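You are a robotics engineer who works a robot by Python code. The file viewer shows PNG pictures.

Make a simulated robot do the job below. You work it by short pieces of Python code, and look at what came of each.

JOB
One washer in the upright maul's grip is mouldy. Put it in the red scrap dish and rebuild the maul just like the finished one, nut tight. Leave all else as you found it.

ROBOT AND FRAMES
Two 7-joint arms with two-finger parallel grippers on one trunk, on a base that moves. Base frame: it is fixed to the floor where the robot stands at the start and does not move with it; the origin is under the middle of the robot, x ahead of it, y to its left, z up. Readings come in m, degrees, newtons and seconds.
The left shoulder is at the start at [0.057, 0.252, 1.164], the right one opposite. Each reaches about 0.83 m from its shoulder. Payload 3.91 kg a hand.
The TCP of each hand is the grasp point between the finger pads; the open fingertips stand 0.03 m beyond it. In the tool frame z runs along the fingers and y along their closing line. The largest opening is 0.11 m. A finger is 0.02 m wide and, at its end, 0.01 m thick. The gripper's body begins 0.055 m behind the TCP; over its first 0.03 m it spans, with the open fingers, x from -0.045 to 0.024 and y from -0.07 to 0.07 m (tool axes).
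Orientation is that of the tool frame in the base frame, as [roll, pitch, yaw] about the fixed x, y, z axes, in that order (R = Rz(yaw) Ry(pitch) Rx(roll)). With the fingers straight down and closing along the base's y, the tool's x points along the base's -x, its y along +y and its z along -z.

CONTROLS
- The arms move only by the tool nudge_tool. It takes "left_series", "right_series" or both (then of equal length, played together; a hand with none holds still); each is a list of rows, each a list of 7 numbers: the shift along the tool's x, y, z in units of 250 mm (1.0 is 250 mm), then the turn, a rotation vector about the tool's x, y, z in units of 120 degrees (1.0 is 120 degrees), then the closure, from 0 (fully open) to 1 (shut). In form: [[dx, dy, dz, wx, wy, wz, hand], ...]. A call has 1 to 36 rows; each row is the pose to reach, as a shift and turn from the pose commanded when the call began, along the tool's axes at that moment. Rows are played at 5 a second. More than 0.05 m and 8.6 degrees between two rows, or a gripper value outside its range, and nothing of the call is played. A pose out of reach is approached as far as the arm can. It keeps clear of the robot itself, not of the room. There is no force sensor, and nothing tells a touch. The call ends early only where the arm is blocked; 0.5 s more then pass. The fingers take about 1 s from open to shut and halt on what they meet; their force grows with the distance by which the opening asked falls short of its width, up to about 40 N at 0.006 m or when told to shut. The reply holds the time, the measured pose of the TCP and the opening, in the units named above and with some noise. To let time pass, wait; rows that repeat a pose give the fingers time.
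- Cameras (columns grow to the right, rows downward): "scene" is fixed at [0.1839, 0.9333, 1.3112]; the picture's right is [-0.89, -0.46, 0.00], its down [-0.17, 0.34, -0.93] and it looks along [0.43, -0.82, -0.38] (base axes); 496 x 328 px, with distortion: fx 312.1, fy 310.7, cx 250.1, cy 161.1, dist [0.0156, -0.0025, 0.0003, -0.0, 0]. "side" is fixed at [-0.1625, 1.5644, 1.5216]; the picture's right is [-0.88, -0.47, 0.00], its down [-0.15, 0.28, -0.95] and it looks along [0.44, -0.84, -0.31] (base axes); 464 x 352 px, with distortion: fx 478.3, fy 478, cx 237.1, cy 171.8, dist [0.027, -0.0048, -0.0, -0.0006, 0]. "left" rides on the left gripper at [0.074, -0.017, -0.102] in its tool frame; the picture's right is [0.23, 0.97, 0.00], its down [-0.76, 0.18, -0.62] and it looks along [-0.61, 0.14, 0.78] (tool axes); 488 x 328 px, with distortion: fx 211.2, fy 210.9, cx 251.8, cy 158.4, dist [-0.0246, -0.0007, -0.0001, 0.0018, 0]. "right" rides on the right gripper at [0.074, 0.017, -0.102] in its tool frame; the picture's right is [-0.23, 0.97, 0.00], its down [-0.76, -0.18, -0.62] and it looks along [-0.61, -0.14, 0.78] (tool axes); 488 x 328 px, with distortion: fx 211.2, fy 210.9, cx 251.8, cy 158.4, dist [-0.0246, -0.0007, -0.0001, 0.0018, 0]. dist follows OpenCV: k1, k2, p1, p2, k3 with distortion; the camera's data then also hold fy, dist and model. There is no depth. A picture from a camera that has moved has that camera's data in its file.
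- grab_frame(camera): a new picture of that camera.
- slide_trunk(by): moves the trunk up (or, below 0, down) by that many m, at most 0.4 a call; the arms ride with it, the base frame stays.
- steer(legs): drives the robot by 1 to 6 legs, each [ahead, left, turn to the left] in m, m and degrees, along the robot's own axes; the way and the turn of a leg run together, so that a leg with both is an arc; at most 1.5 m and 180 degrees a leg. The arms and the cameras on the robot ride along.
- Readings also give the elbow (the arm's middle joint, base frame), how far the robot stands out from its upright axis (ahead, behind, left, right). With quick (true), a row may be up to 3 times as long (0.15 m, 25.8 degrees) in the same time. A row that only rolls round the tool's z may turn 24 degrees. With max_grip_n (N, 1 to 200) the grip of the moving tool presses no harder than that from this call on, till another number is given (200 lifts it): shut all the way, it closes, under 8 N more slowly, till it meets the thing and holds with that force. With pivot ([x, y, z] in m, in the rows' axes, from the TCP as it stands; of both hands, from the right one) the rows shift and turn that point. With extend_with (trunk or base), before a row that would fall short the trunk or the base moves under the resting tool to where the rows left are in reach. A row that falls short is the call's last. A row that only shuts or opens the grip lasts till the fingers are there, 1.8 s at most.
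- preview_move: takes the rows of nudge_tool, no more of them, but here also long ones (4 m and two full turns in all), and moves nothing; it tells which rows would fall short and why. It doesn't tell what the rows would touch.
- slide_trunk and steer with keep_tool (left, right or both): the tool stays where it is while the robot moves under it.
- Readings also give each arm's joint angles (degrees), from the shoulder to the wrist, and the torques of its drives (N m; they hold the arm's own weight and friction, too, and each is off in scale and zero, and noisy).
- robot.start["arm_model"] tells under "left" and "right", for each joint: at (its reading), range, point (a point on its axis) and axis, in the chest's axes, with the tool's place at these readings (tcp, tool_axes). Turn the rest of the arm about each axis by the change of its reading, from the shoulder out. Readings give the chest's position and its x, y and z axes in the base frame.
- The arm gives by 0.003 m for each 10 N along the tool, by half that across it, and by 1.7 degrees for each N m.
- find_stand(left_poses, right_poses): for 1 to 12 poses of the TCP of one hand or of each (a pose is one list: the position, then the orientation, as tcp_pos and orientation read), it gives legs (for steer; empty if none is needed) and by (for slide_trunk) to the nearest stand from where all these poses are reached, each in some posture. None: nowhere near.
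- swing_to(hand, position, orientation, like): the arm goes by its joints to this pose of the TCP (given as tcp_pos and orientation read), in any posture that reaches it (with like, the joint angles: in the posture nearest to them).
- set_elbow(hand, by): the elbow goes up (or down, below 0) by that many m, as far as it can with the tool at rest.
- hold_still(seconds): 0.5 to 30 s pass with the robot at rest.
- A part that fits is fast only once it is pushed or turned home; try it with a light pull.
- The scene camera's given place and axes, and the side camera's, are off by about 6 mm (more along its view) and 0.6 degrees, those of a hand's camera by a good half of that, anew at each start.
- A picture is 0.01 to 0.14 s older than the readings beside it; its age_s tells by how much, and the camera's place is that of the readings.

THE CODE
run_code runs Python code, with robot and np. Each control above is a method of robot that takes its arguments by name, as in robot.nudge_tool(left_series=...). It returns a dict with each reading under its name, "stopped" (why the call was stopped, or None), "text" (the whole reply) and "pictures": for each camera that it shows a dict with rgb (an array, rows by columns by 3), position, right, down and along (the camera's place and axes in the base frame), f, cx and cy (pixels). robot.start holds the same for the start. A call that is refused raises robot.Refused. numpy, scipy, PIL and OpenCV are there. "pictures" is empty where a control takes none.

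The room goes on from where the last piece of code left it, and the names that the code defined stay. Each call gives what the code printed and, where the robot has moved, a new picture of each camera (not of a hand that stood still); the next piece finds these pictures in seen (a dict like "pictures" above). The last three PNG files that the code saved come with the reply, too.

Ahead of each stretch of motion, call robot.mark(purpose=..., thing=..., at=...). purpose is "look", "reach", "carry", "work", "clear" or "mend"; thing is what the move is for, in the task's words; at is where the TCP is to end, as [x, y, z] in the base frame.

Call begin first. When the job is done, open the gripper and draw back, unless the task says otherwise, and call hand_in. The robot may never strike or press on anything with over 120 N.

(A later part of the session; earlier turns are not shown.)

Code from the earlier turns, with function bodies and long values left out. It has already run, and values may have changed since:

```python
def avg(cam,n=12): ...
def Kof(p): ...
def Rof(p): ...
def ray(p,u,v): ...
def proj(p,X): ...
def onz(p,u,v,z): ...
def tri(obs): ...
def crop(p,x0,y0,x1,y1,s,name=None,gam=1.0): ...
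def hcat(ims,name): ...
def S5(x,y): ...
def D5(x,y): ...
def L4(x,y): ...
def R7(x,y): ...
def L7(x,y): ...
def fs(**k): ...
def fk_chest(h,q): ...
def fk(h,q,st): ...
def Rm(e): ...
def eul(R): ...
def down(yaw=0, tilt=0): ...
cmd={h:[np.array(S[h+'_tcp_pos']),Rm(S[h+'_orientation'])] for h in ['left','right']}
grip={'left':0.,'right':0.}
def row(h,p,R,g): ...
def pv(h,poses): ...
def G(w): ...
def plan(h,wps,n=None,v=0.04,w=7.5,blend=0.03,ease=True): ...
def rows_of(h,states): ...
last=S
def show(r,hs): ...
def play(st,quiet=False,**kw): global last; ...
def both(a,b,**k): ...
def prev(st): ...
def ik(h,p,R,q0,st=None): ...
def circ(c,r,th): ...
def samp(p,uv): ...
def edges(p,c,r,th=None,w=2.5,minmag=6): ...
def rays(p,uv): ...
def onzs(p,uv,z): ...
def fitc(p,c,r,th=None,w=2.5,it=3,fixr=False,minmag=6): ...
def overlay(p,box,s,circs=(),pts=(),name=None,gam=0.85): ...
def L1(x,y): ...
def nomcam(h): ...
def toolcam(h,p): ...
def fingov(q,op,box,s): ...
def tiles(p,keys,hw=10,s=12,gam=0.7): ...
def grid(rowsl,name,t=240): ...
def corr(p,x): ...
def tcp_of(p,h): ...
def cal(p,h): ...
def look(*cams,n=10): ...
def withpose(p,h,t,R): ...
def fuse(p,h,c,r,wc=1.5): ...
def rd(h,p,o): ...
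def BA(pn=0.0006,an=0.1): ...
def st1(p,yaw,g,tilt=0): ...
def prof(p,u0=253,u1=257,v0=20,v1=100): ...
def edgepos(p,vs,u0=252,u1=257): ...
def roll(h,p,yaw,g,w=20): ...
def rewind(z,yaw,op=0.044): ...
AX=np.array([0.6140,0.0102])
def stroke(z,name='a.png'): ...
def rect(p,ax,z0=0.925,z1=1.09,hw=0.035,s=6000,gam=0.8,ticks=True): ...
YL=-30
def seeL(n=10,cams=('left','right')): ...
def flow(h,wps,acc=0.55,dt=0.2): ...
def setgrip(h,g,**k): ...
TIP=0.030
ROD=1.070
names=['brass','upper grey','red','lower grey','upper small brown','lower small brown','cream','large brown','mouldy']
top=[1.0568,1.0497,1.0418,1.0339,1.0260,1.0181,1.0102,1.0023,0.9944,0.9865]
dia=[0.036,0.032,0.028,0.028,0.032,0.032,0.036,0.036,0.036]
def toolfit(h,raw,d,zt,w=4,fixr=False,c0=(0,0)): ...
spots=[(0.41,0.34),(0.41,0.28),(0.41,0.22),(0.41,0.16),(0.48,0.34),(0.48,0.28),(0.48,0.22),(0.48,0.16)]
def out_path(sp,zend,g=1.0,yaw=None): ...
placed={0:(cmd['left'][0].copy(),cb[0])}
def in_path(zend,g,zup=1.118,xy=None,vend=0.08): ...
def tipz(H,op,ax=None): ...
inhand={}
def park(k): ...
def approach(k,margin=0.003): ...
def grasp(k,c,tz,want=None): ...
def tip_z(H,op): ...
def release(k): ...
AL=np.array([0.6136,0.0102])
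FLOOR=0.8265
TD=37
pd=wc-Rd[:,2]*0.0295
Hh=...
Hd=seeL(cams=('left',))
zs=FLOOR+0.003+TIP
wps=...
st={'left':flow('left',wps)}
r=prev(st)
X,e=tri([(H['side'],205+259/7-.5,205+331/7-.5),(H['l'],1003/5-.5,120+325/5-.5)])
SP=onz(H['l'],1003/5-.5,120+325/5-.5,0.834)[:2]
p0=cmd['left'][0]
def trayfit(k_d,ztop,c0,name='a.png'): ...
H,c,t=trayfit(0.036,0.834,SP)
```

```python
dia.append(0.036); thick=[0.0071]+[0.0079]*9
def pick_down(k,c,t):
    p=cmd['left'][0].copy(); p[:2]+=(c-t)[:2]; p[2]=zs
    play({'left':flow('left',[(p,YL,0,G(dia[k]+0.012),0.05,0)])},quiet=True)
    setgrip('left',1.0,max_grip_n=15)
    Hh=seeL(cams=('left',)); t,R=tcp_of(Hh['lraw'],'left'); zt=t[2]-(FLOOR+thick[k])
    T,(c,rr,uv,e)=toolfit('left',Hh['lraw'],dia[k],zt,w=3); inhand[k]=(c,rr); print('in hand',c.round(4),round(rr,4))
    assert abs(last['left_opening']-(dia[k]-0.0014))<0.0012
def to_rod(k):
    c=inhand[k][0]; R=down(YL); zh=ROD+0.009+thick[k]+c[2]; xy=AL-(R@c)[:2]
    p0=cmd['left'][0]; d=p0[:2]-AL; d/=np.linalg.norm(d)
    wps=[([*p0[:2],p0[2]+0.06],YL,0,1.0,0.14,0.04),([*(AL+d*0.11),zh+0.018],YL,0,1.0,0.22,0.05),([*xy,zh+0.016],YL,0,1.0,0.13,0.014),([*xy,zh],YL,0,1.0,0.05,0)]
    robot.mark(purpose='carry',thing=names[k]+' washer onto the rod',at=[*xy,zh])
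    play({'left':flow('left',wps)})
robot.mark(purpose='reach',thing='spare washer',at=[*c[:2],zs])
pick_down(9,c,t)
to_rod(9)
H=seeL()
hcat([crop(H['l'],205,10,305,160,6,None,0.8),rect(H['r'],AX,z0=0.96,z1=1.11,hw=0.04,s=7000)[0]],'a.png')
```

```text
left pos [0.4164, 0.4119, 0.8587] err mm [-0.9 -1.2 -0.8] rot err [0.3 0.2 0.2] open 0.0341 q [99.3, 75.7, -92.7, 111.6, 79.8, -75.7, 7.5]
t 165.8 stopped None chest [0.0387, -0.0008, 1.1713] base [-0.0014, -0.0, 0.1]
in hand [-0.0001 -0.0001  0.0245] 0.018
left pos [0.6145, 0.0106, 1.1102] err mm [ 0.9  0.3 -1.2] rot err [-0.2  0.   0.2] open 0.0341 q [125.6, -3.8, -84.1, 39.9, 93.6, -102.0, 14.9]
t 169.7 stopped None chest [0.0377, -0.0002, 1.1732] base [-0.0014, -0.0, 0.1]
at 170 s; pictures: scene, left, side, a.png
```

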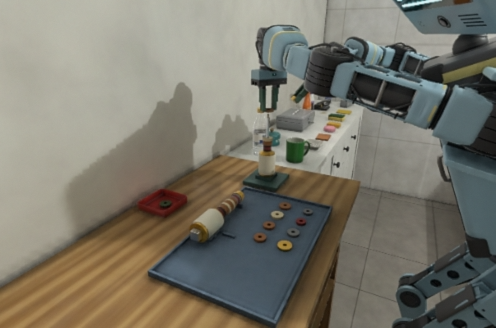

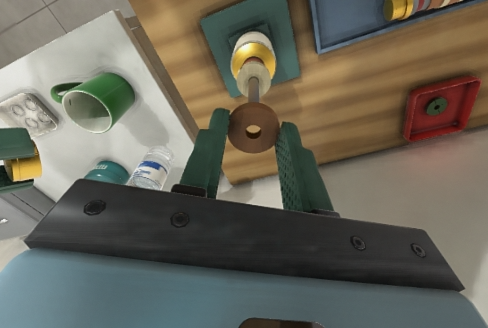

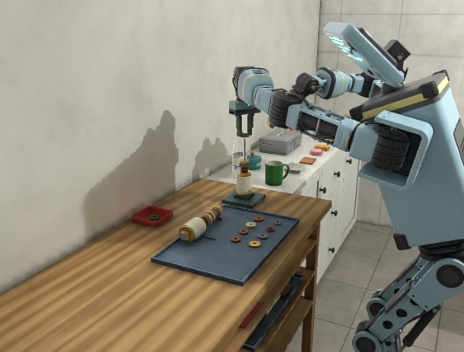

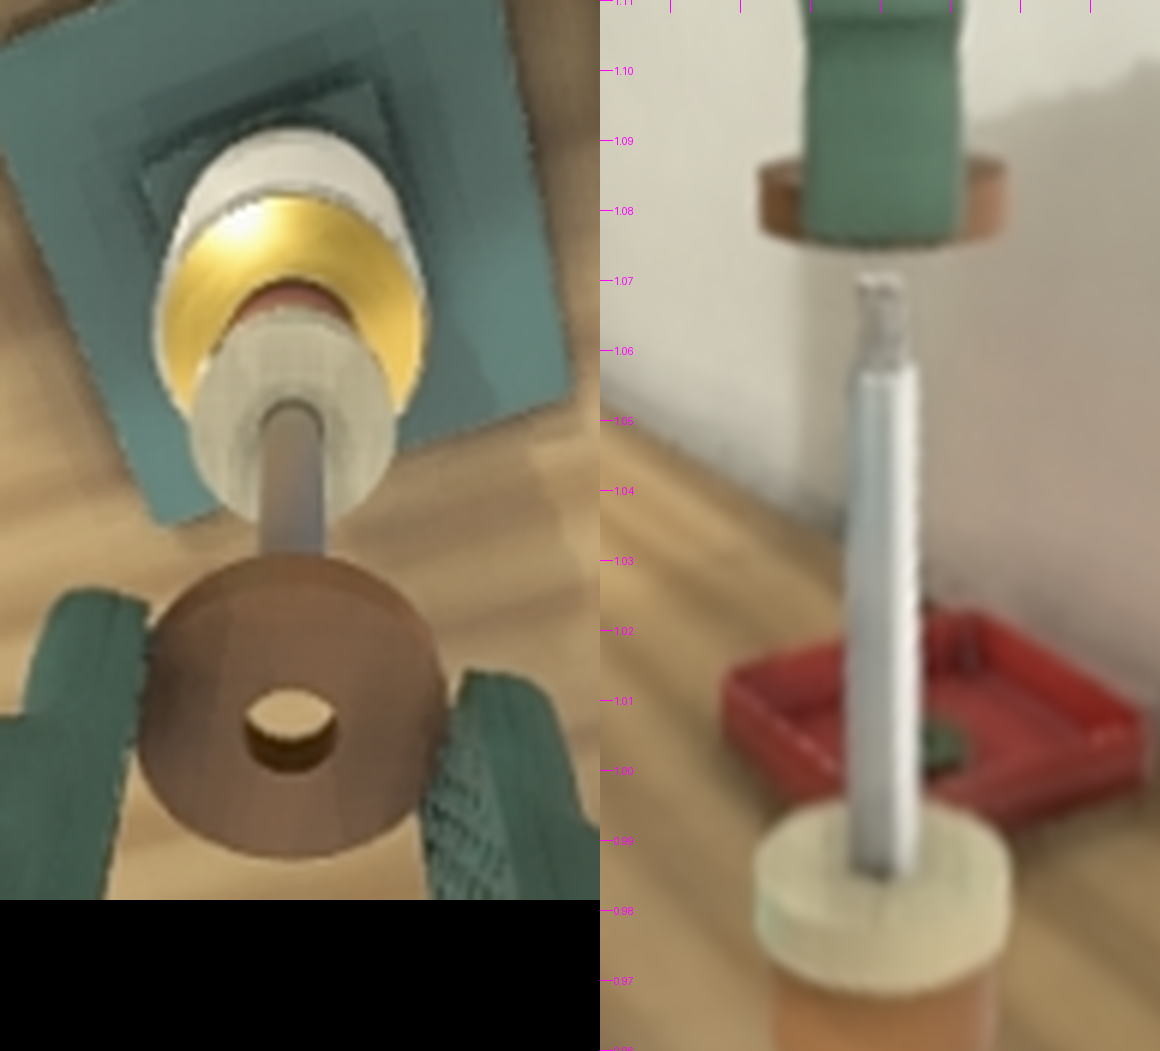

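```python
def sil_centre(pr,z,half,c0=0.0,dz=0.0015,w=0.004):
    I,im,a,zz=rect(pr,AX,z0=z-dz,z1=z+dz,hw=0.03,s=10000,ticks=False)
    rowv=im.mean(0); g=np.linalg.norm(rowv[12:]-rowv[:-12],axis=1); aa=a[6:-6]; out=[]
    for sg in [-1,1]:
        m=abs(aa-(c0+sg*half))<w; out.append(aa[m][g[m].argmax()])
    return (out[0]+out[1])/2,out[1]-out[0]
def align(k,H,kb,name='a.png'):
    """offset of the rod from the held washer, base xy. kb: (top z, dia) of the washer lying on top of the stack"""
    t,R=tcp_of(H['lraw'],'left'); T,(c,rr,uv,e)=toolfit('left',H['lraw'],dia[k],inhand[k][0][2],w=3,c0=inhand[k][0][:2])
    ch=fitc(T,c,0.0052,w=2)[0]
    wc=t+R@c
    aw,ww=sil_centre(H['r'],wc[2]-0.004,dia[k]/2); as_,ws=sil_centre(H['r'],0.983,0.018,w=0.002)
    o=H['r']['position']; d=AX-o[:2]; d/=np.linalg.norm(d); n1=np.array([d[1],-d[0]])
    cs,rs,uvs,es=fitc(H['l'],[*AX,kb[0]],kb[1]/2,w=3)
    d2=wc[:2]-H['l']['position'][:2]; d2/=np.linalg.norm(d2); n2=np.array([-d2[1],d2[0]])
    e1=as_-aw; e2=n2@(cs[:2]-wc[:2]); off=np.linalg.solve(np.array([n1,n2]),[e1,e2])
    print('in hand',c.round(4),round(rr,4),'hole',ch.round(4),'| right cam: washer',round(aw*1e3,2),round(ww*1e3,1),'stack',round(as_*1e3,2),round(ws*1e3,1),'| left cam: stack',cs.round(4),round(rs,4),'washer',wc.round(4),'| e mm',round(e1*1e3,2),round(e2*1e3,2),'off',(off*1e3).round(2))
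    hcat([overlay(H['l'],(205,10,305,160),6,[(cs,rs),(wc,rr)]),rect(H['r'],AX,z0=0.96,z1=1.11,hw=0.04,s=6000)[0]],name)
    return off
off=align(9,H,(top[9],0.036))
assert np.linalg.norm(off)<0.002
p=cmd['left'][0].copy(); p[:2]+=off if np.linalg.norm(off)>0.0005 else 0
zw=lambda k,zb: zb+thick[k]+inhand[k][0][2]
robot.mark(purpose='work',thing='spare washer: slide it onto the rod',at=[*p[:2],zw(9,top[9])])
play({'left':flow('left',[([*p[:2],p[2]-0.004],YL,0,1.0,0.025,0.002),([*p[:2],zw(9,1.048)],YL,0,1.0,0.025,0)])}); print(last['left_joint torques'])
H=seeL()
hcat([crop(H['l'],205,10,305,190,5,None,0.8),rect(H['r'],AX,z0=0.96,z1=1.11,hw=0.04,s=6000)[0]],'b.png')
```

```text
in hand [-0.0001 -0.0001  0.0245] 0.0179 hole [-0.0001 -0.0002  0.0245] | right cam: washer 0.15 35.1 stack 0.4 36.2 | left cam: stack [0.6127 0.0108 0.9865] 0.0187 washer [0.6138 0.0102 1.0864] | e mm 0.25 0.27 off [0.39 0.16]
left pos [0.614, 0.0097, 1.0805] err mm [ 0.4 -0.6  0.1] rot err [-0.1  0.   0.2] open 0.0341 q [122.5, -2.4, -84.4, 43.4, 92.0, -99.8, 16.5]
t 171.7 stopped None chest [0.0377, -0.0004, 1.1732] base [-0.0014, -0.0, 0.1]
[21.79, 0.82, 5.19, -0.29, 0.0, 0.06, -0.11]
at 172 s; pictures: scene, left, side, a.png, b.png
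```

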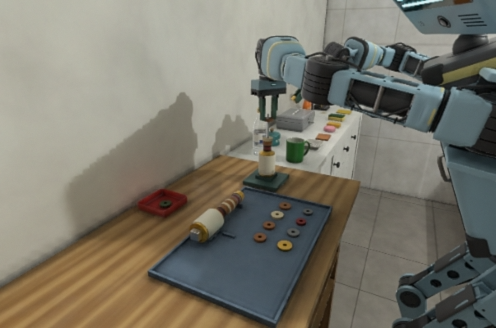

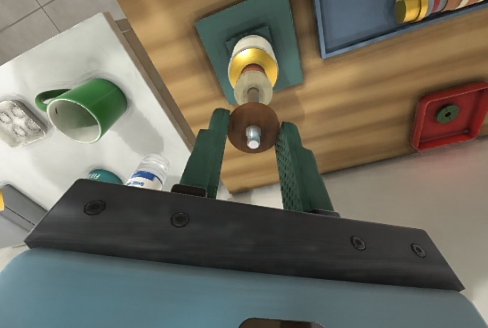

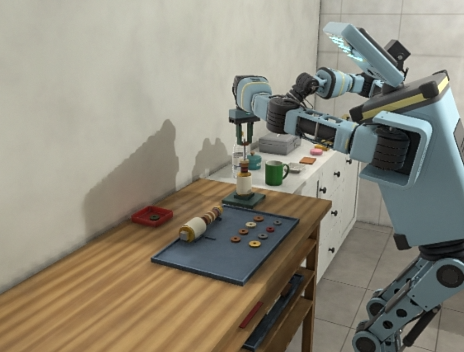

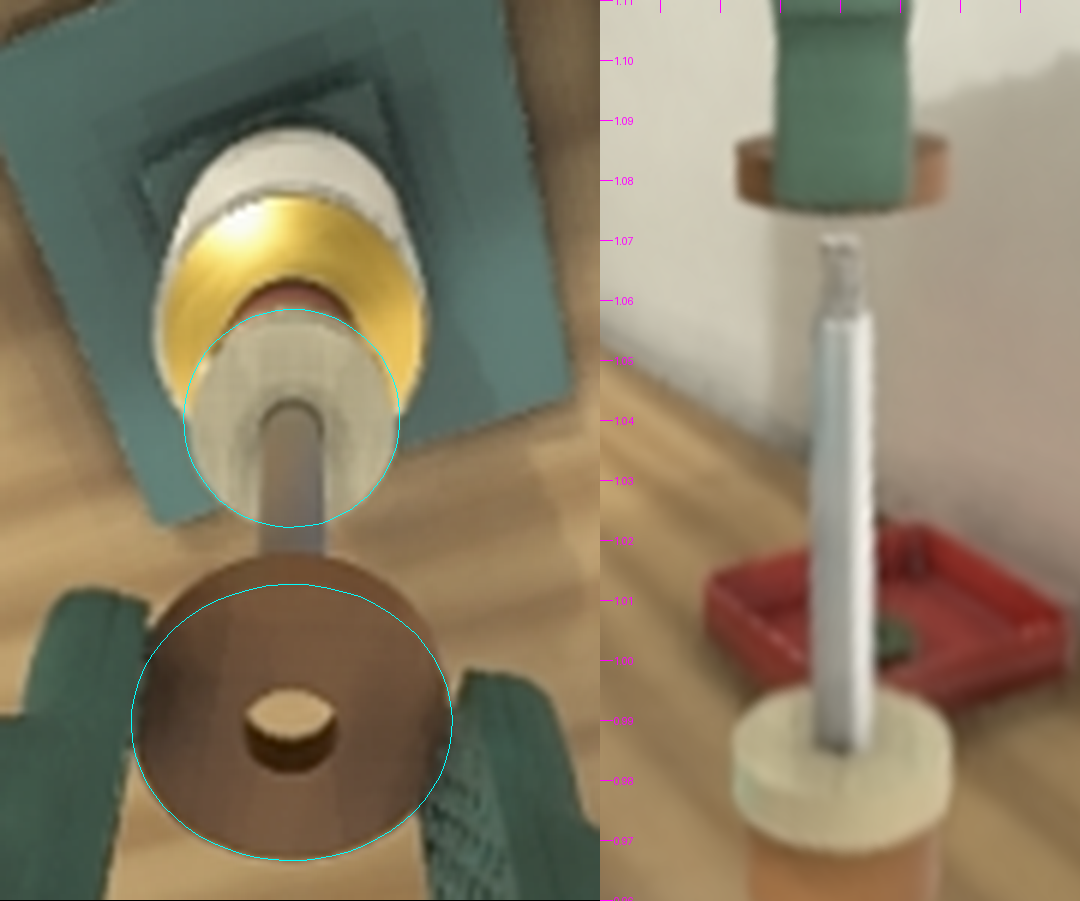

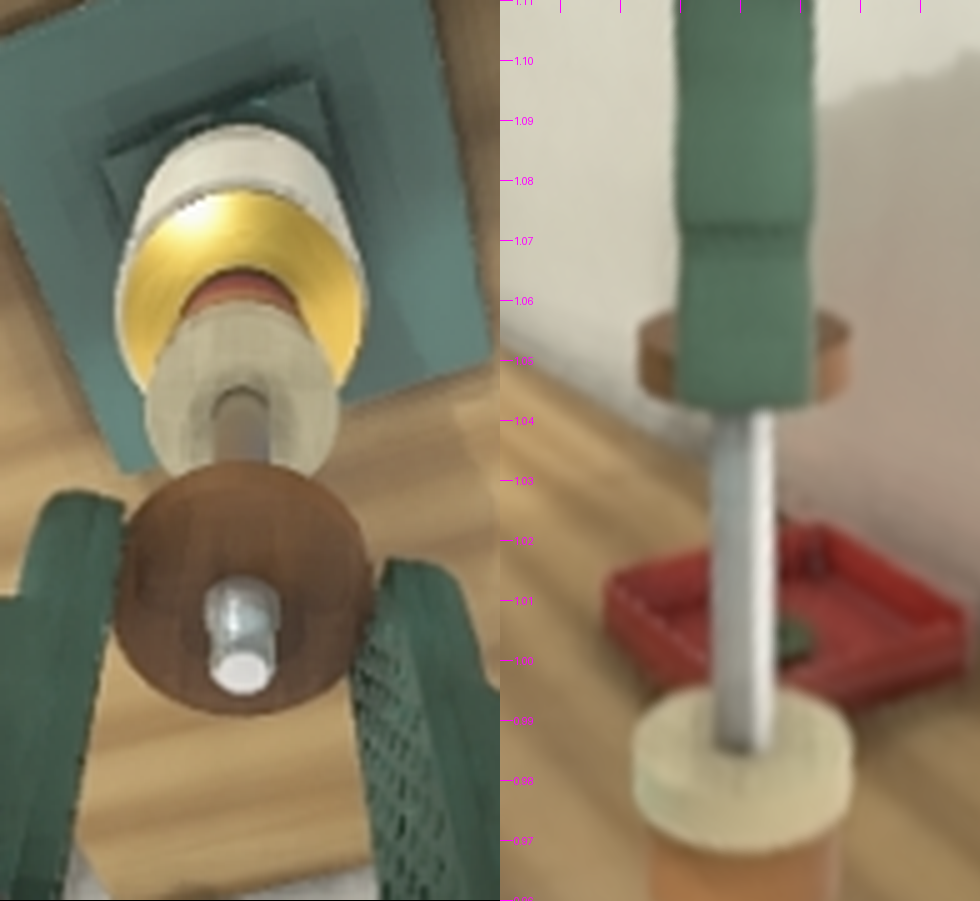

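```python
def seat(k,zb):
    p=cmd['left'][0]
    play({'left':flow('left',[([*p[:2],zw(k,zb)+0.0006],YL,0,1.0,0.05,0)])}); print(last['left_joint torques'])
def letgo(k):
    robot.mark(purpose='clear',thing=names[k]+' washer',at=[*cmd['left'][0][:2],1.118])
    setgrip('left',G(dia[k]+0.014),quiet=True)
def to_tray(k):
    p0=cmd['left'][0]; pp,cc=placed[k]; xy=pp[:2]+(down(YL)@cc)[:2]; d=xy-AL; d/=np.linalg.norm(d); g=G(dia[k]+0.018); g0=grip['left']
    zu=1.122
    wps=[([*p0[:2],zu],YL,0,g0,0.12,0.014),([*(AL+d*0.10),zu-0.004],YL,0,g0,0.2,0.05),([*xy,zs+0.085],YL,0,g,0.23,0.05),([*xy,zs+0.018],YL,0,g,0.10,0)]
    robot.mark(purpose='reach',thing=names[k]+' washer',at=[*xy,zs])
    play({'left':flow('left',wps)})
    return trayfit(dia[k],FLOOR+thick[k]-0.0003,xy,'b.png')
seat(9,top[9])
letgo(9)
H,c,t=to_tray(7)
Hr=seeL(cams=('right',)); rect(Hr['r'],AX,z0=0.93,z1=1.08,hw=0.04,s=6000)[0].save('a.png')
```

```text
left pos [0.6145, 0.0112, 1.0202] err mm [0.9 0.9 0.7] rot err [-0.1  0.   0.1] open 0.0341 q [118.3, -0.1, -88.0, 48.4, 91.7, -94.1, 18.8]
t 173.6 stopped None chest [0.0386, -0.0001, 1.1699] base [-0.0014, -0.0, 0.1]
[20.16, 1.54, 5.0, 0.25, -0.17, -0.01, -0.1]
left pos [0.4794, 0.1608, 0.8772] err mm [-0.3  0.5 -0.3] rot err [ 0.2 -0.   0.2] open 0.0539 q [104.2, 37.2, -93.7, 103.9, 79.7, -82.7, 37.8]
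t 177.6 stopped None chest [0.0379, 0.0004, 1.1716] base [-0.0014, -0.0, 0.1]
washer [0.4815 0.1605 0.8341] 0.0181 0.04 hole [0.4815 0.1606 0.8341] 0.0053 rel tool [-0.0019  0.0013  0.0433]
at 178 s; pictures: scene, left, side, b.png, a.png
```

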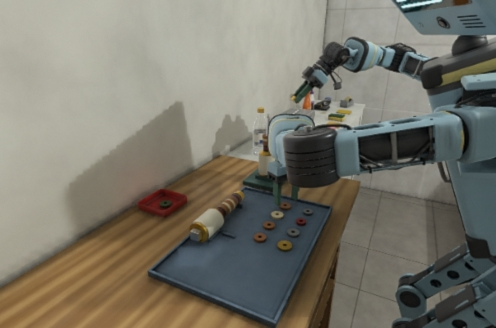

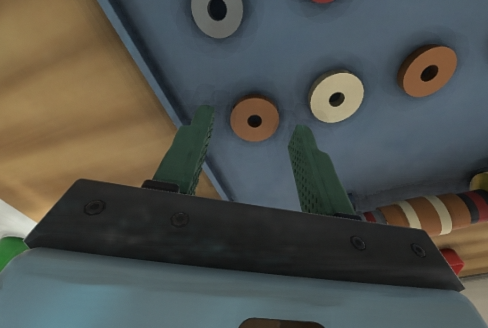

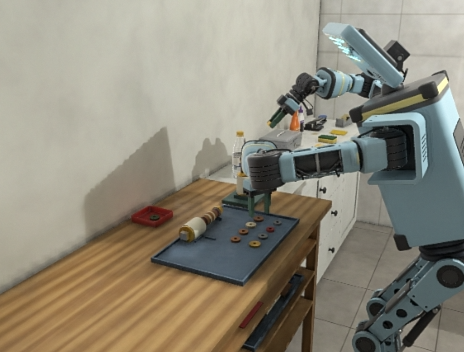

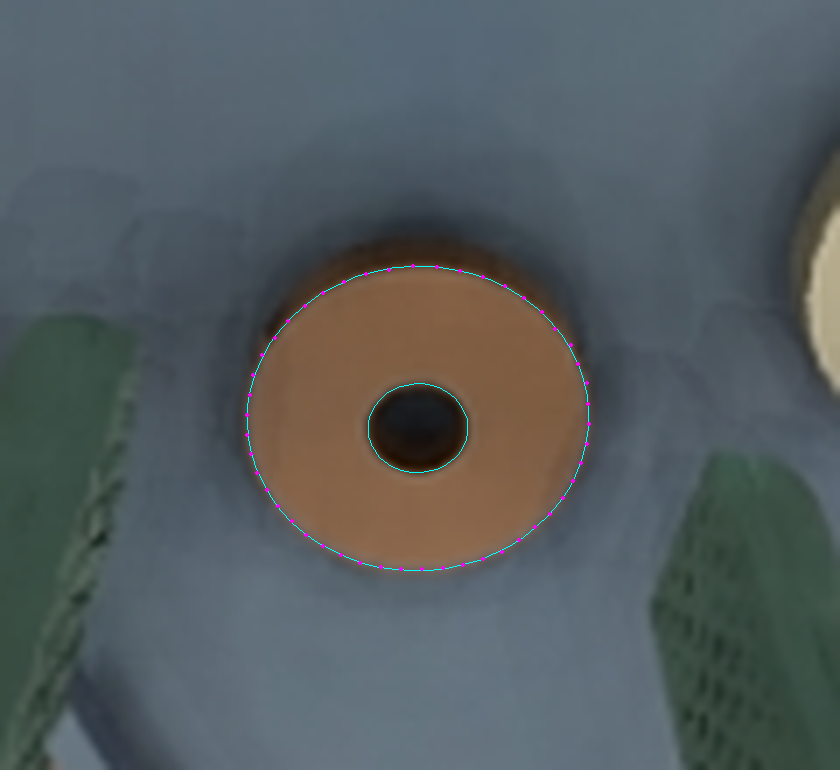

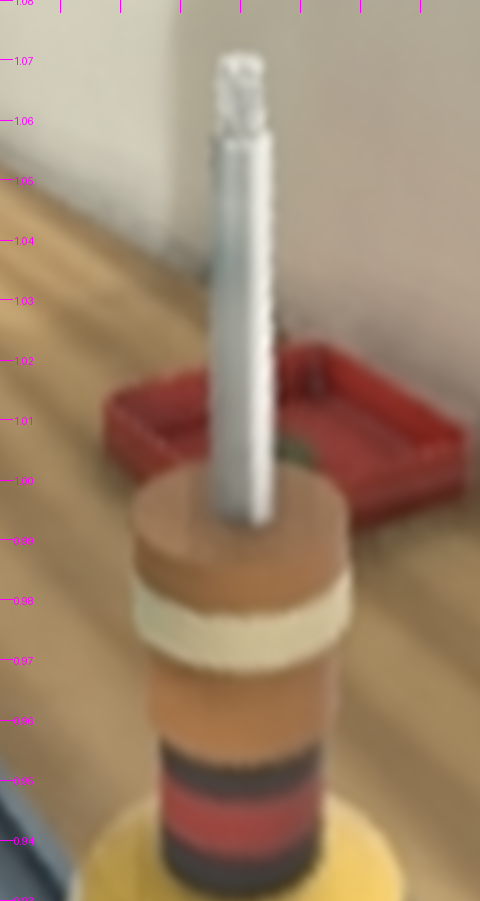

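```python
def insert(k,off,zb):
    p=cmd['left'][0].copy()
    if np.linalg.norm(off)>0.0005: p[:2]+=off
    ze=zw(k,zb)+0.0006
    robot.mark(purpose='work',thing=names[k]+' washer: slide it onto the rod',at=[*p[:2],ze])
    wps=[([*p[:2],p[2]-0.003],YL,0,1.0,0.02,0.002)]
    if zb<1.044: wps+=[([*p[:2],zw(k,1.05)],YL,0,1.0,0.028,0.002),([*p[:2],ze],YL,0,1.0,0.05,0)]
    else: wps+=[([*p[:2],ze],YL,0,1.0,0.028,0)]
    play({'left':flow('left',wps)}); print(last['left_joint torques'])
    Hh=seeL(); T,(c,rr,uv,e)=toolfit('left',Hh['lraw'],dia[k],inhand[k][0][2],w=3,c0=inhand[k][0][:2]); print('seated, in hand',c.round(4),round(rr,4))
    hcat([overlay(T,(205,60,305,190),6,[(c,rr)]),rect(Hh['r'],AX,z0=0.96,z1=1.09,hw=0.04,s=6000)[0]],'c.png')
def put_back(k,c,t):
    pick_down(k,c,t); to_rod(k); H=seeL()
    off=align(k,H,(top[k+1],dia[k+1]))
    assert np.linalg.norm(off)<0.0022
    insert(k,off,top[k+1])
put_back(7,c,t)
```

```text
left pos [0.4815, 0.1613, 0.8577] err mm [-0.5  0.7 -1.8] rot err [ 0.2 -0.   0.2] open 0.0343 q [102.4, 36.5, -94.4, 102.2, 78.1, -81.2, 37.1]
t 180.7 stopped None chest [0.0379, 0.0004, 1.1716] base [-0.0014, -0.0, 0.1]
in hand [ 0.0009 -0.0001  0.0243] 0.018
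left pos [0.6144, 0.0092, 1.1103] err mm [ 0.  -0.6 -0.9] rot err [-0.1  0.1 -0.1] open 0.0343 q [125.5, -4.2, -83.7, 39.4, 93.2, -102.2, 14.5]
t 183.8 stopped None chest [0.0383, 0.0002, 1.1733] base [-0.0014, -0.0, 0.1]
in hand [0.0009 0.     0.0243] 0.0179 hole [ 0.0008 -0.0001  0.0243] | right cam: washer -0.35 35.5 stack 1.0 35.0 | left cam: stack [0.6131 0.0108 0.9944] 0.0186 washer [0.6132 0.0096 1.0866] | e mm 1.35 1.13 off [1.94 0.62]
left pos [0.6161, 0.0101, 1.0263] err mm [-0.2 -0.3 -0.9] rot err [ 0.1  0.2 -0.1] open 0.0342 q [119.5, -1.2, -88.3, 46.3, 92.6, -94.8, 17.6]
t 186.7 stopped None chest [0.0399, -0.0006, 1.1681] base [-0.0014, -0.0, 0.1]
[20.08, 1.72, 4.73, 0.25, -0.09, 0.05, -0.03]
seated, in hand [0.0001 0.0002 0.0243] 0.0178
at 187 s; pictures: scene, left, side, a.png, c.png
```

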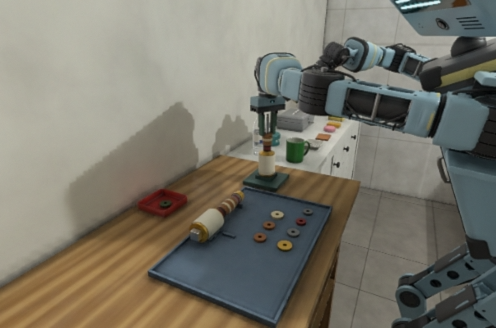

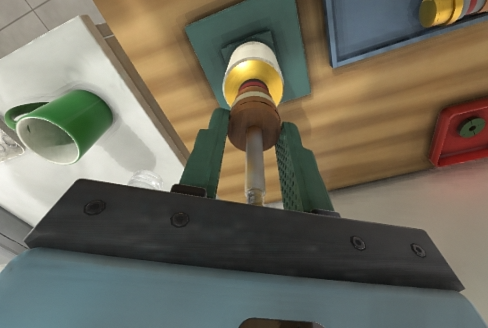

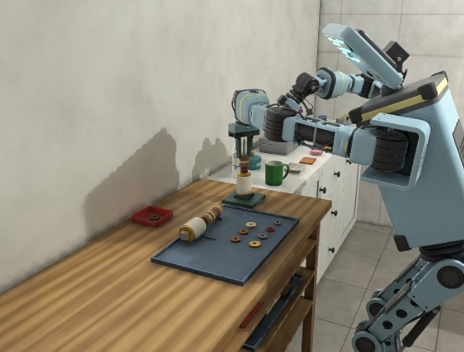

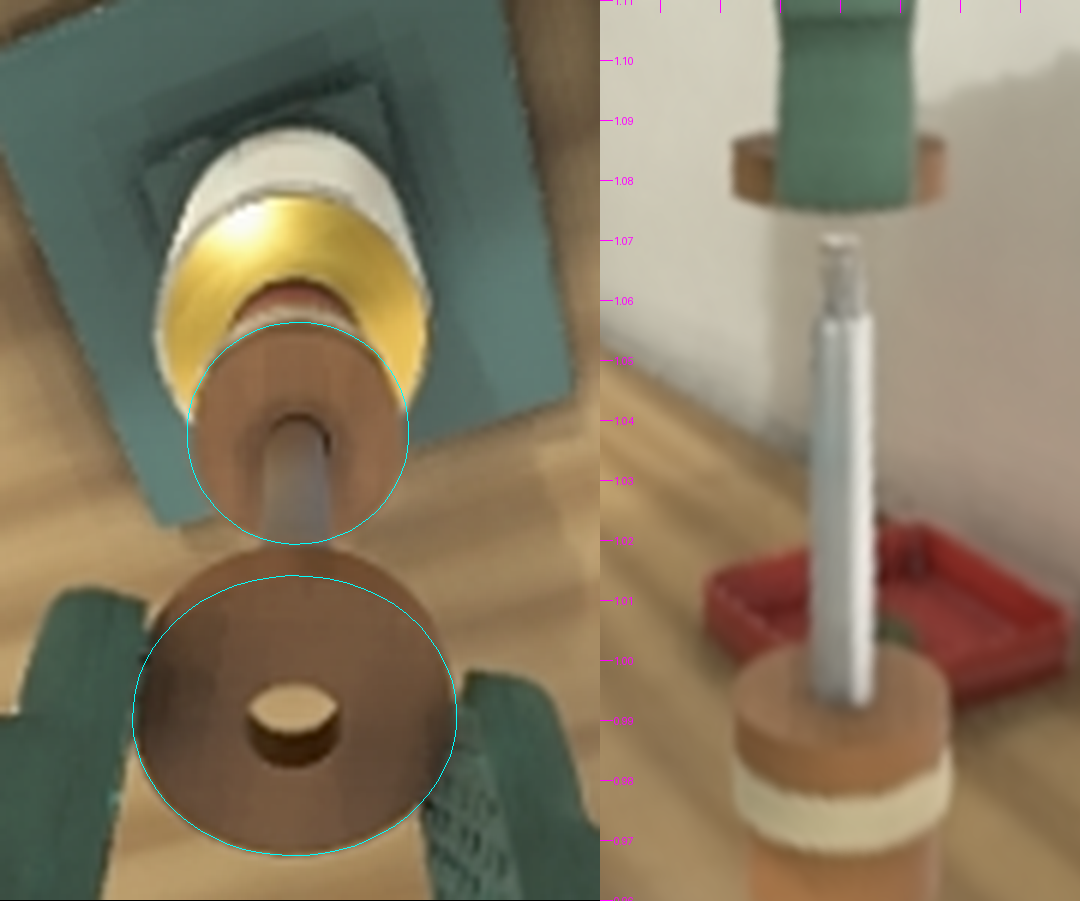

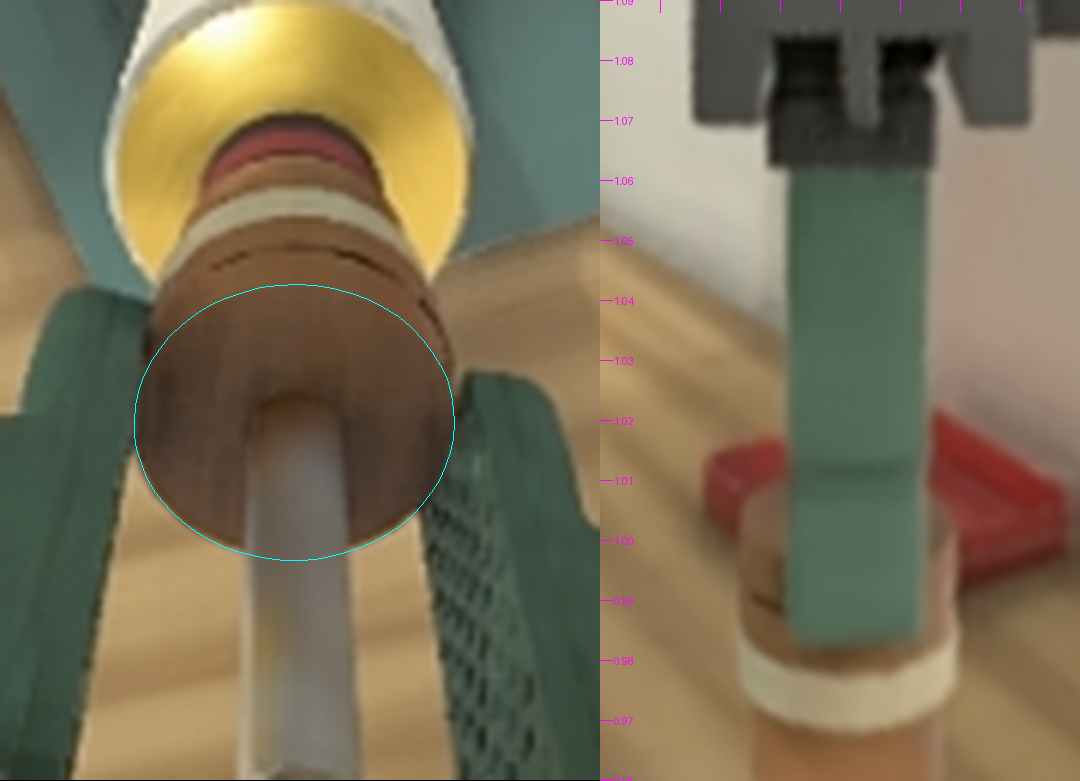

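```python
def align(k,H,kb,name='a.png'):
    t,R=tcp_of(H['lraw'],'left'); T,(c,rr,uv,e)=toolfit('left',H['lraw'],dia[k],inhand[k][0][2],w=3,c0=inhand[k][0][:2])
    wc=t+R@c
    aw,ww=sil_centre(H['r'],wc[2]-0.004,dia[k]/2,w=0.003); ac,wcm=sil_centre(H['r'],0.980,0.018,dz=0.001,w=0.002)
    af,wf=sil_centre(H['r'],wc[2]+0.008,0.011,dz=0.004,w=0.004)
    ar,wr=sil_centre(H['r'],1.0535 if kb[0]>1.035 else 1.048,0.005,dz=0.002 if kb[0]>1.035 else 0.005,w=0.002)
    aw2=af*0.91-c[0]
    o=H['r']['position']; d=AX-o[:2]; d/=np.linalg.norm(d); n1=np.array([d[1],-d[0]])
    cs,rs,uvs,es=fitc(H['l'],[*AX,kb[0]],kb[1]/2,w=3)
    d2=wc[:2]-H['l']['position'][:2]; d2/=np.linalg.norm(d2); n2=np.array([-d2[1],d2[0]])
    e1=np.median([ar,ac,0.0003])-(aw+aw2)/2-0.0004; e2=n2@(cs[:2]-wc[:2]); off=np.linalg.solve(np.array([n1,n2]),[e1,e2])
    print('in hand',c.round(4),round(rr,4),'| right cam mm: washer',round(aw*1e3,2),round(ww*1e3,1),'by finger',round(aw2*1e3,2),round(wf*1e3,1),'cream',round(ac*1e3,2),round(wcm*1e3,1),'rod',round(ar*1e3,2),round(wr*1e3,1),'| left cam: stack',cs.round(4),round(rs,4),'washer',wc.round(4),'| e mm',round(e1*1e3,2),round(e2*1e3,2),'off',(off*1e3).round(2))
    hcat([overlay(H['l'],(205,10,305,160),6,[(cs,rs),(wc,rr)]),rect(H['r'],AX,z0=0.96,z1=1.11,hw=0.04,s=6000)[0]],name)
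    return off
letgo(7)
H,c,t=to_tray(6)
assert np.linalg.norm((c-t)[:2])<0.004
pick_down(6,c,t); to_rod(6); H=seeL()
off=align(6,H,(top[7],dia[7]))
```

```text
left pos [0.4804, 0.2204, 0.8758] err mm [ 0.1  0.5 -1.7] rot err [-0.1 -0.2  0.3] open 0.054 q [103.6, 46.0, -92.6, 105.9, 79.8, -82.1, 31.1]
t 190.7 stopped None chest [0.0396, -0.0004, 1.1696] base [-0.0014, -0.0, 0.1]
washer [0.481  0.2201 0.8341] 0.018 0.08 hole [0.481  0.22   0.8341] 0.0052 rel tool [-0.0005  0.0004  0.0425]
left pos [0.4822, 0.2206, 0.8588] err mm [ 1.2  0.6 -0.7] rot err [-0.1 -0.2  0.3] open 0.0342 q [101.8, 45.4, -93.1, 104.4, 78.1, -80.5, 30.6]
t 193.4 stopped None chest [0.0395, -0.0003, 1.1696] base [-0.0014, -0.0, 0.1]
in hand [0.0005 0.     0.0247] 0.0181
left pos [0.6142, 0.0091, 1.1103] err mm [ 0.2 -0.8 -1.3] rot err [-0.  -0.2 -0.1] open 0.0342 q [126.1, -4.0, -83.7, 39.7, 93.3, -102.4, 14.7]
t 196.8 stopped None chest [0.0394, -0.0003, 1.1697] base [-0.0014, -0.0, 0.1]
in hand [0.0006 0.     0.0247] 0.0179 | right cam mm: washer 0.05 36.1 by finger 0.23 22.6 cream 0.2 36.2 rod 1.0 8.2 | left cam: stack [0.6139 0.0105 1.0023] 0.018 washer [0.6137 0.0097 1.0861] | e mm -0.24 0.78 off [0.17 0.76]
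at 197 s; pictures: scene, left, side, b.png, a.png
```

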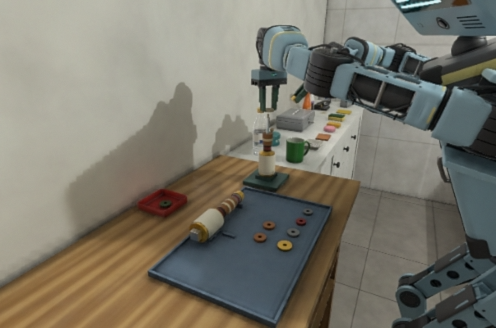

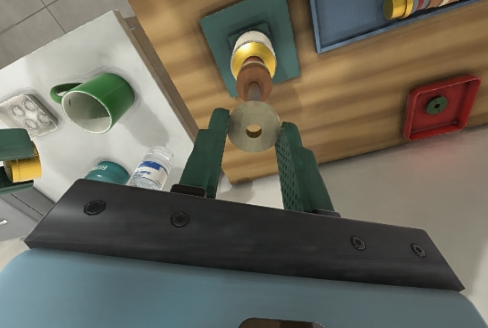

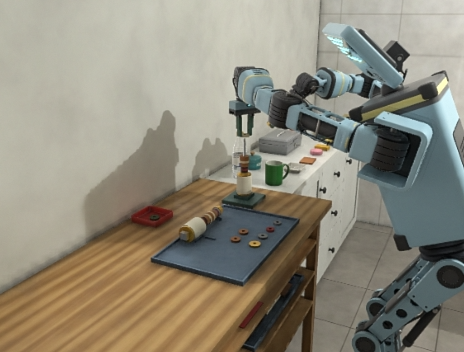

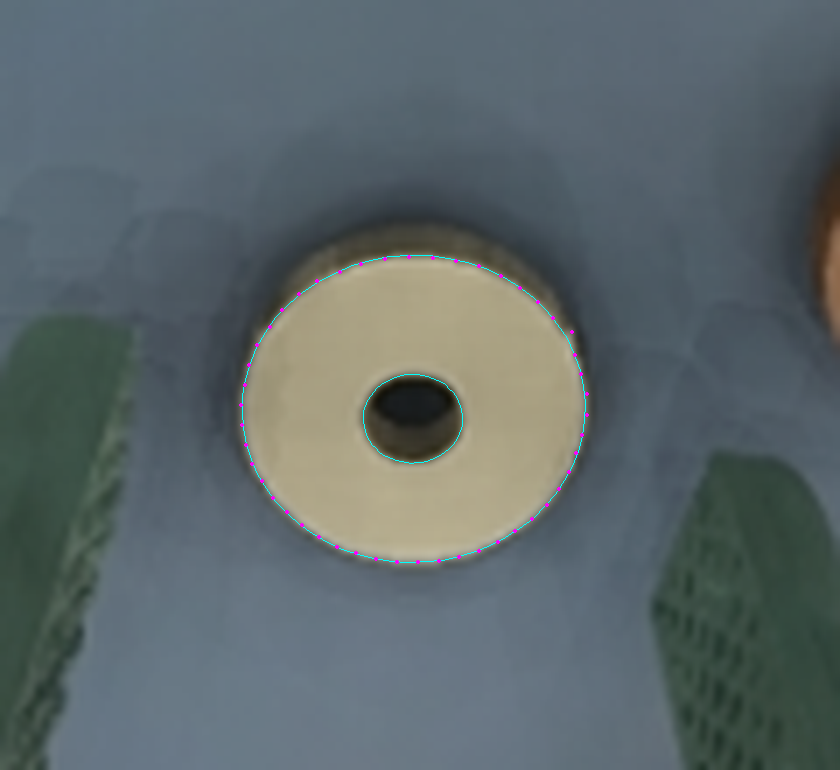

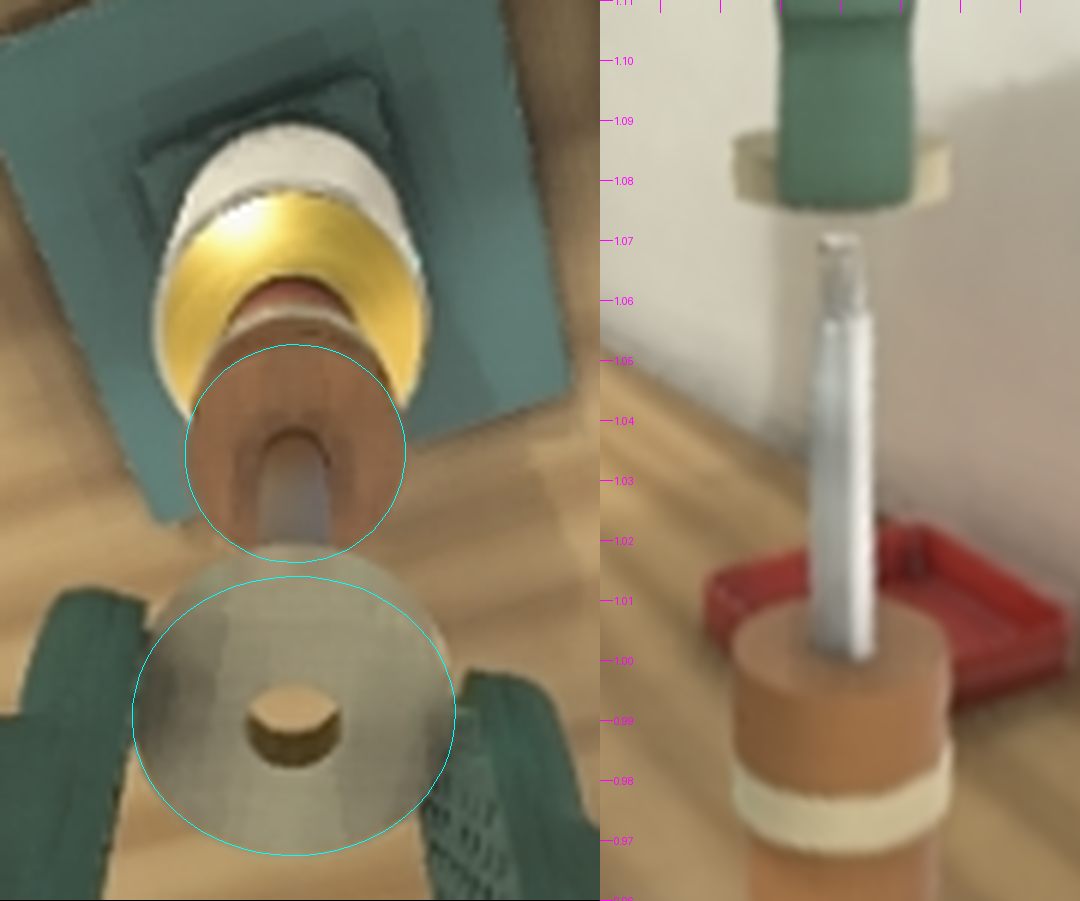

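```python
insert(6,off*0.75,top[7])
```

```text
left pos [0.6151, 0.0115, 1.0348] err mm [ 0.9  1.  -0.7] rot err [ 0.  -0.1 -0.1] open 0.0342 q [119.2, -0.8, -86.7, 47.1, 91.3, -95.7, 18.0]
t 199.5 stopped None chest [0.039, -0.001, 1.1712] base [-0.0014, -0.0, 0.1]
[21.24, 0.68, 4.9, 0.36, -0.11, 0.02, -0.08]
seated, in hand [0.0004 0.0001 0.0247] 0.018
at 199 s; pictures: scene, left, side, c.png
```

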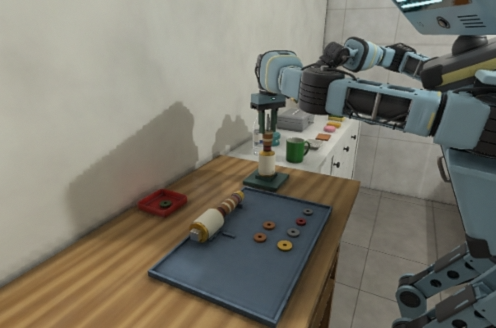

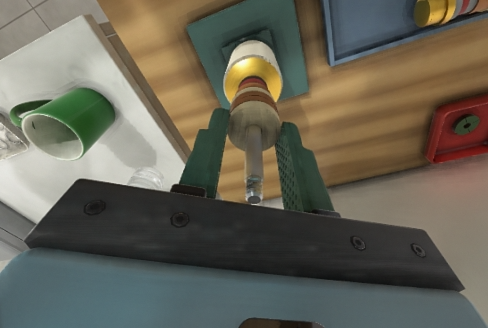

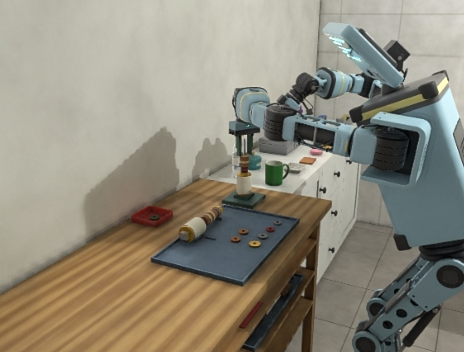

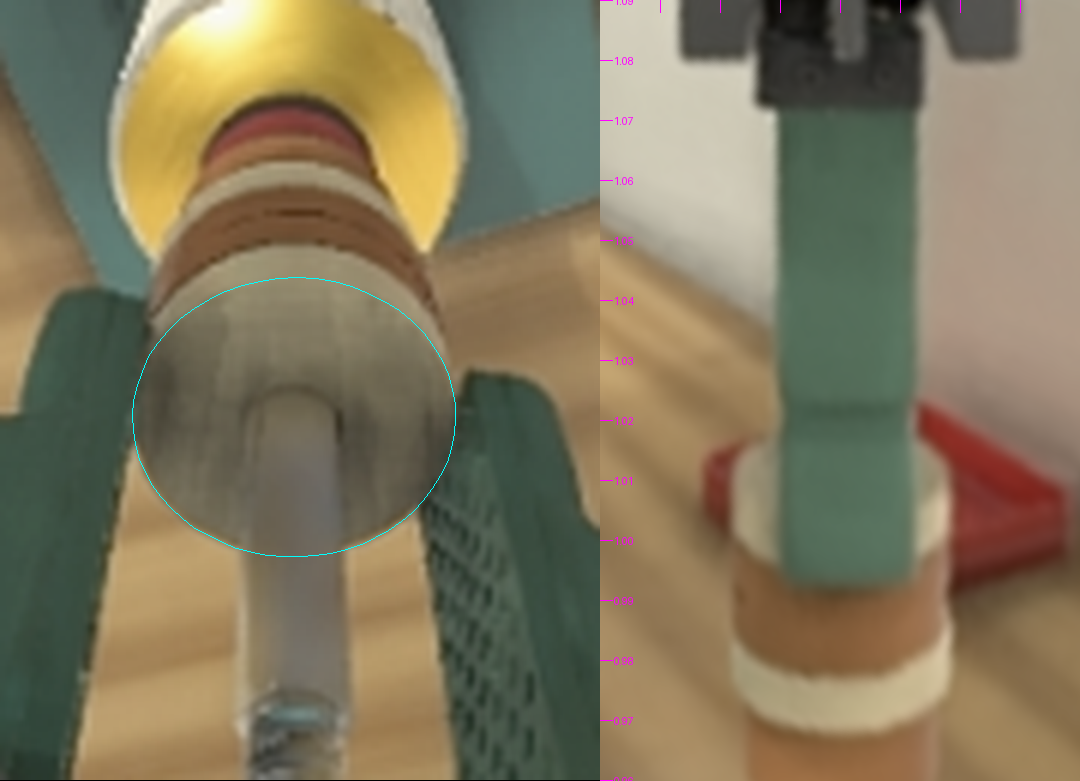

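```python
def cycle(k):
    letgo(k+1)
    H,c,t=to_tray(k)
    assert np.linalg.norm((c-t)[:2])<0.004
    pick_down(k,c,t); to_rod(k); H=seeL()
    off=align(k,H,(top[k+1],dia[k+1]))
    if np.linalg.norm(off)<0.0016: insert(k,off*0.8,top[k+1])
    else: print('NOT INSERTED')
    return off
AL=np.array([0.6136,0.0106])
off=cycle(5)
```

```text
left pos [0.4794, 0.279, 0.8759] err mm [-0.8 -0.8 -1.6] rot err [ 0.1 -0.1 -0.1] open 0.0504 q [103.6, 53.9, -92.8, 106.2, 80.6, -80.9, 23.2]
t 203.6 stopped None chest [0.0392, -0.001, 1.1707] base [-0.0014, -0.0, 0.1]
washer [0.481  0.2793 0.8341] 0.016 0.08 hole [0.481  0.2793 0.8341] 0.0052 rel tool [-0.0012  0.0006  0.0428]
left pos [0.4813, 0.2794, 0.8595] err mm [-0.2 -0.4  0. ] rot err [ 0.1 -0.1 -0.1] open 0.0306 q [101.8, 53.2, -93.3, 104.6, 79.1, -79.1, 22.6]
t 206.7 stopped None chest [0.0392, -0.001, 1.1707] base [-0.0014, -0.0, 0.1]
in hand [ 0.0004 -0.0001  0.025 ] 0.016
left pos [0.6142, 0.0089, 1.1112] err mm [ 0.2 -1.6 -0.7] rot err [0.1 0.3 0.3] open 0.0306 q [125.7, -4.7, -83.3, 38.2, 92.8, -102.9, 14.2]
t 210.3 stopped None chest [0.0388, -0.0011, 1.1716] base [-0.0014, -0.0, 0.1]
in hand [0.0005 0.0001 0.025 ] 0.016 | right cam mm: washer 0.15 30.9 by finger 0.63 22.6 cream 0.3 36.2 rod 1.05 8.1 | left cam: stack [0.6127 0.0108 1.0102] 0.0185 washer [0.6138 0.0097 1.0861] | e mm -0.49 0.73 off [-0.1   0.79]
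left pos [0.6141, 0.0106, 1.0441] err mm [ 0.2 -0.5  0.4] rot err [ 0.1 -0.   0. ] open 0.0306 q [120.4, -0.7, -86.7, 47.1, 92.3, -96.4, 18.1]
t 212.9 stopped None chest [0.0387, 0.0, 1.1688] base [-0.0014, -0.0, 0.1]
[18.84, 0.94, 5.74, 0.61, 0.1, -0.11, -0.06]
seated, in hand [0.0004 0.0001 0.025 ] 0.0159
at 213 s; pictures: scene, left, side, b.png, a.png, c.png
```

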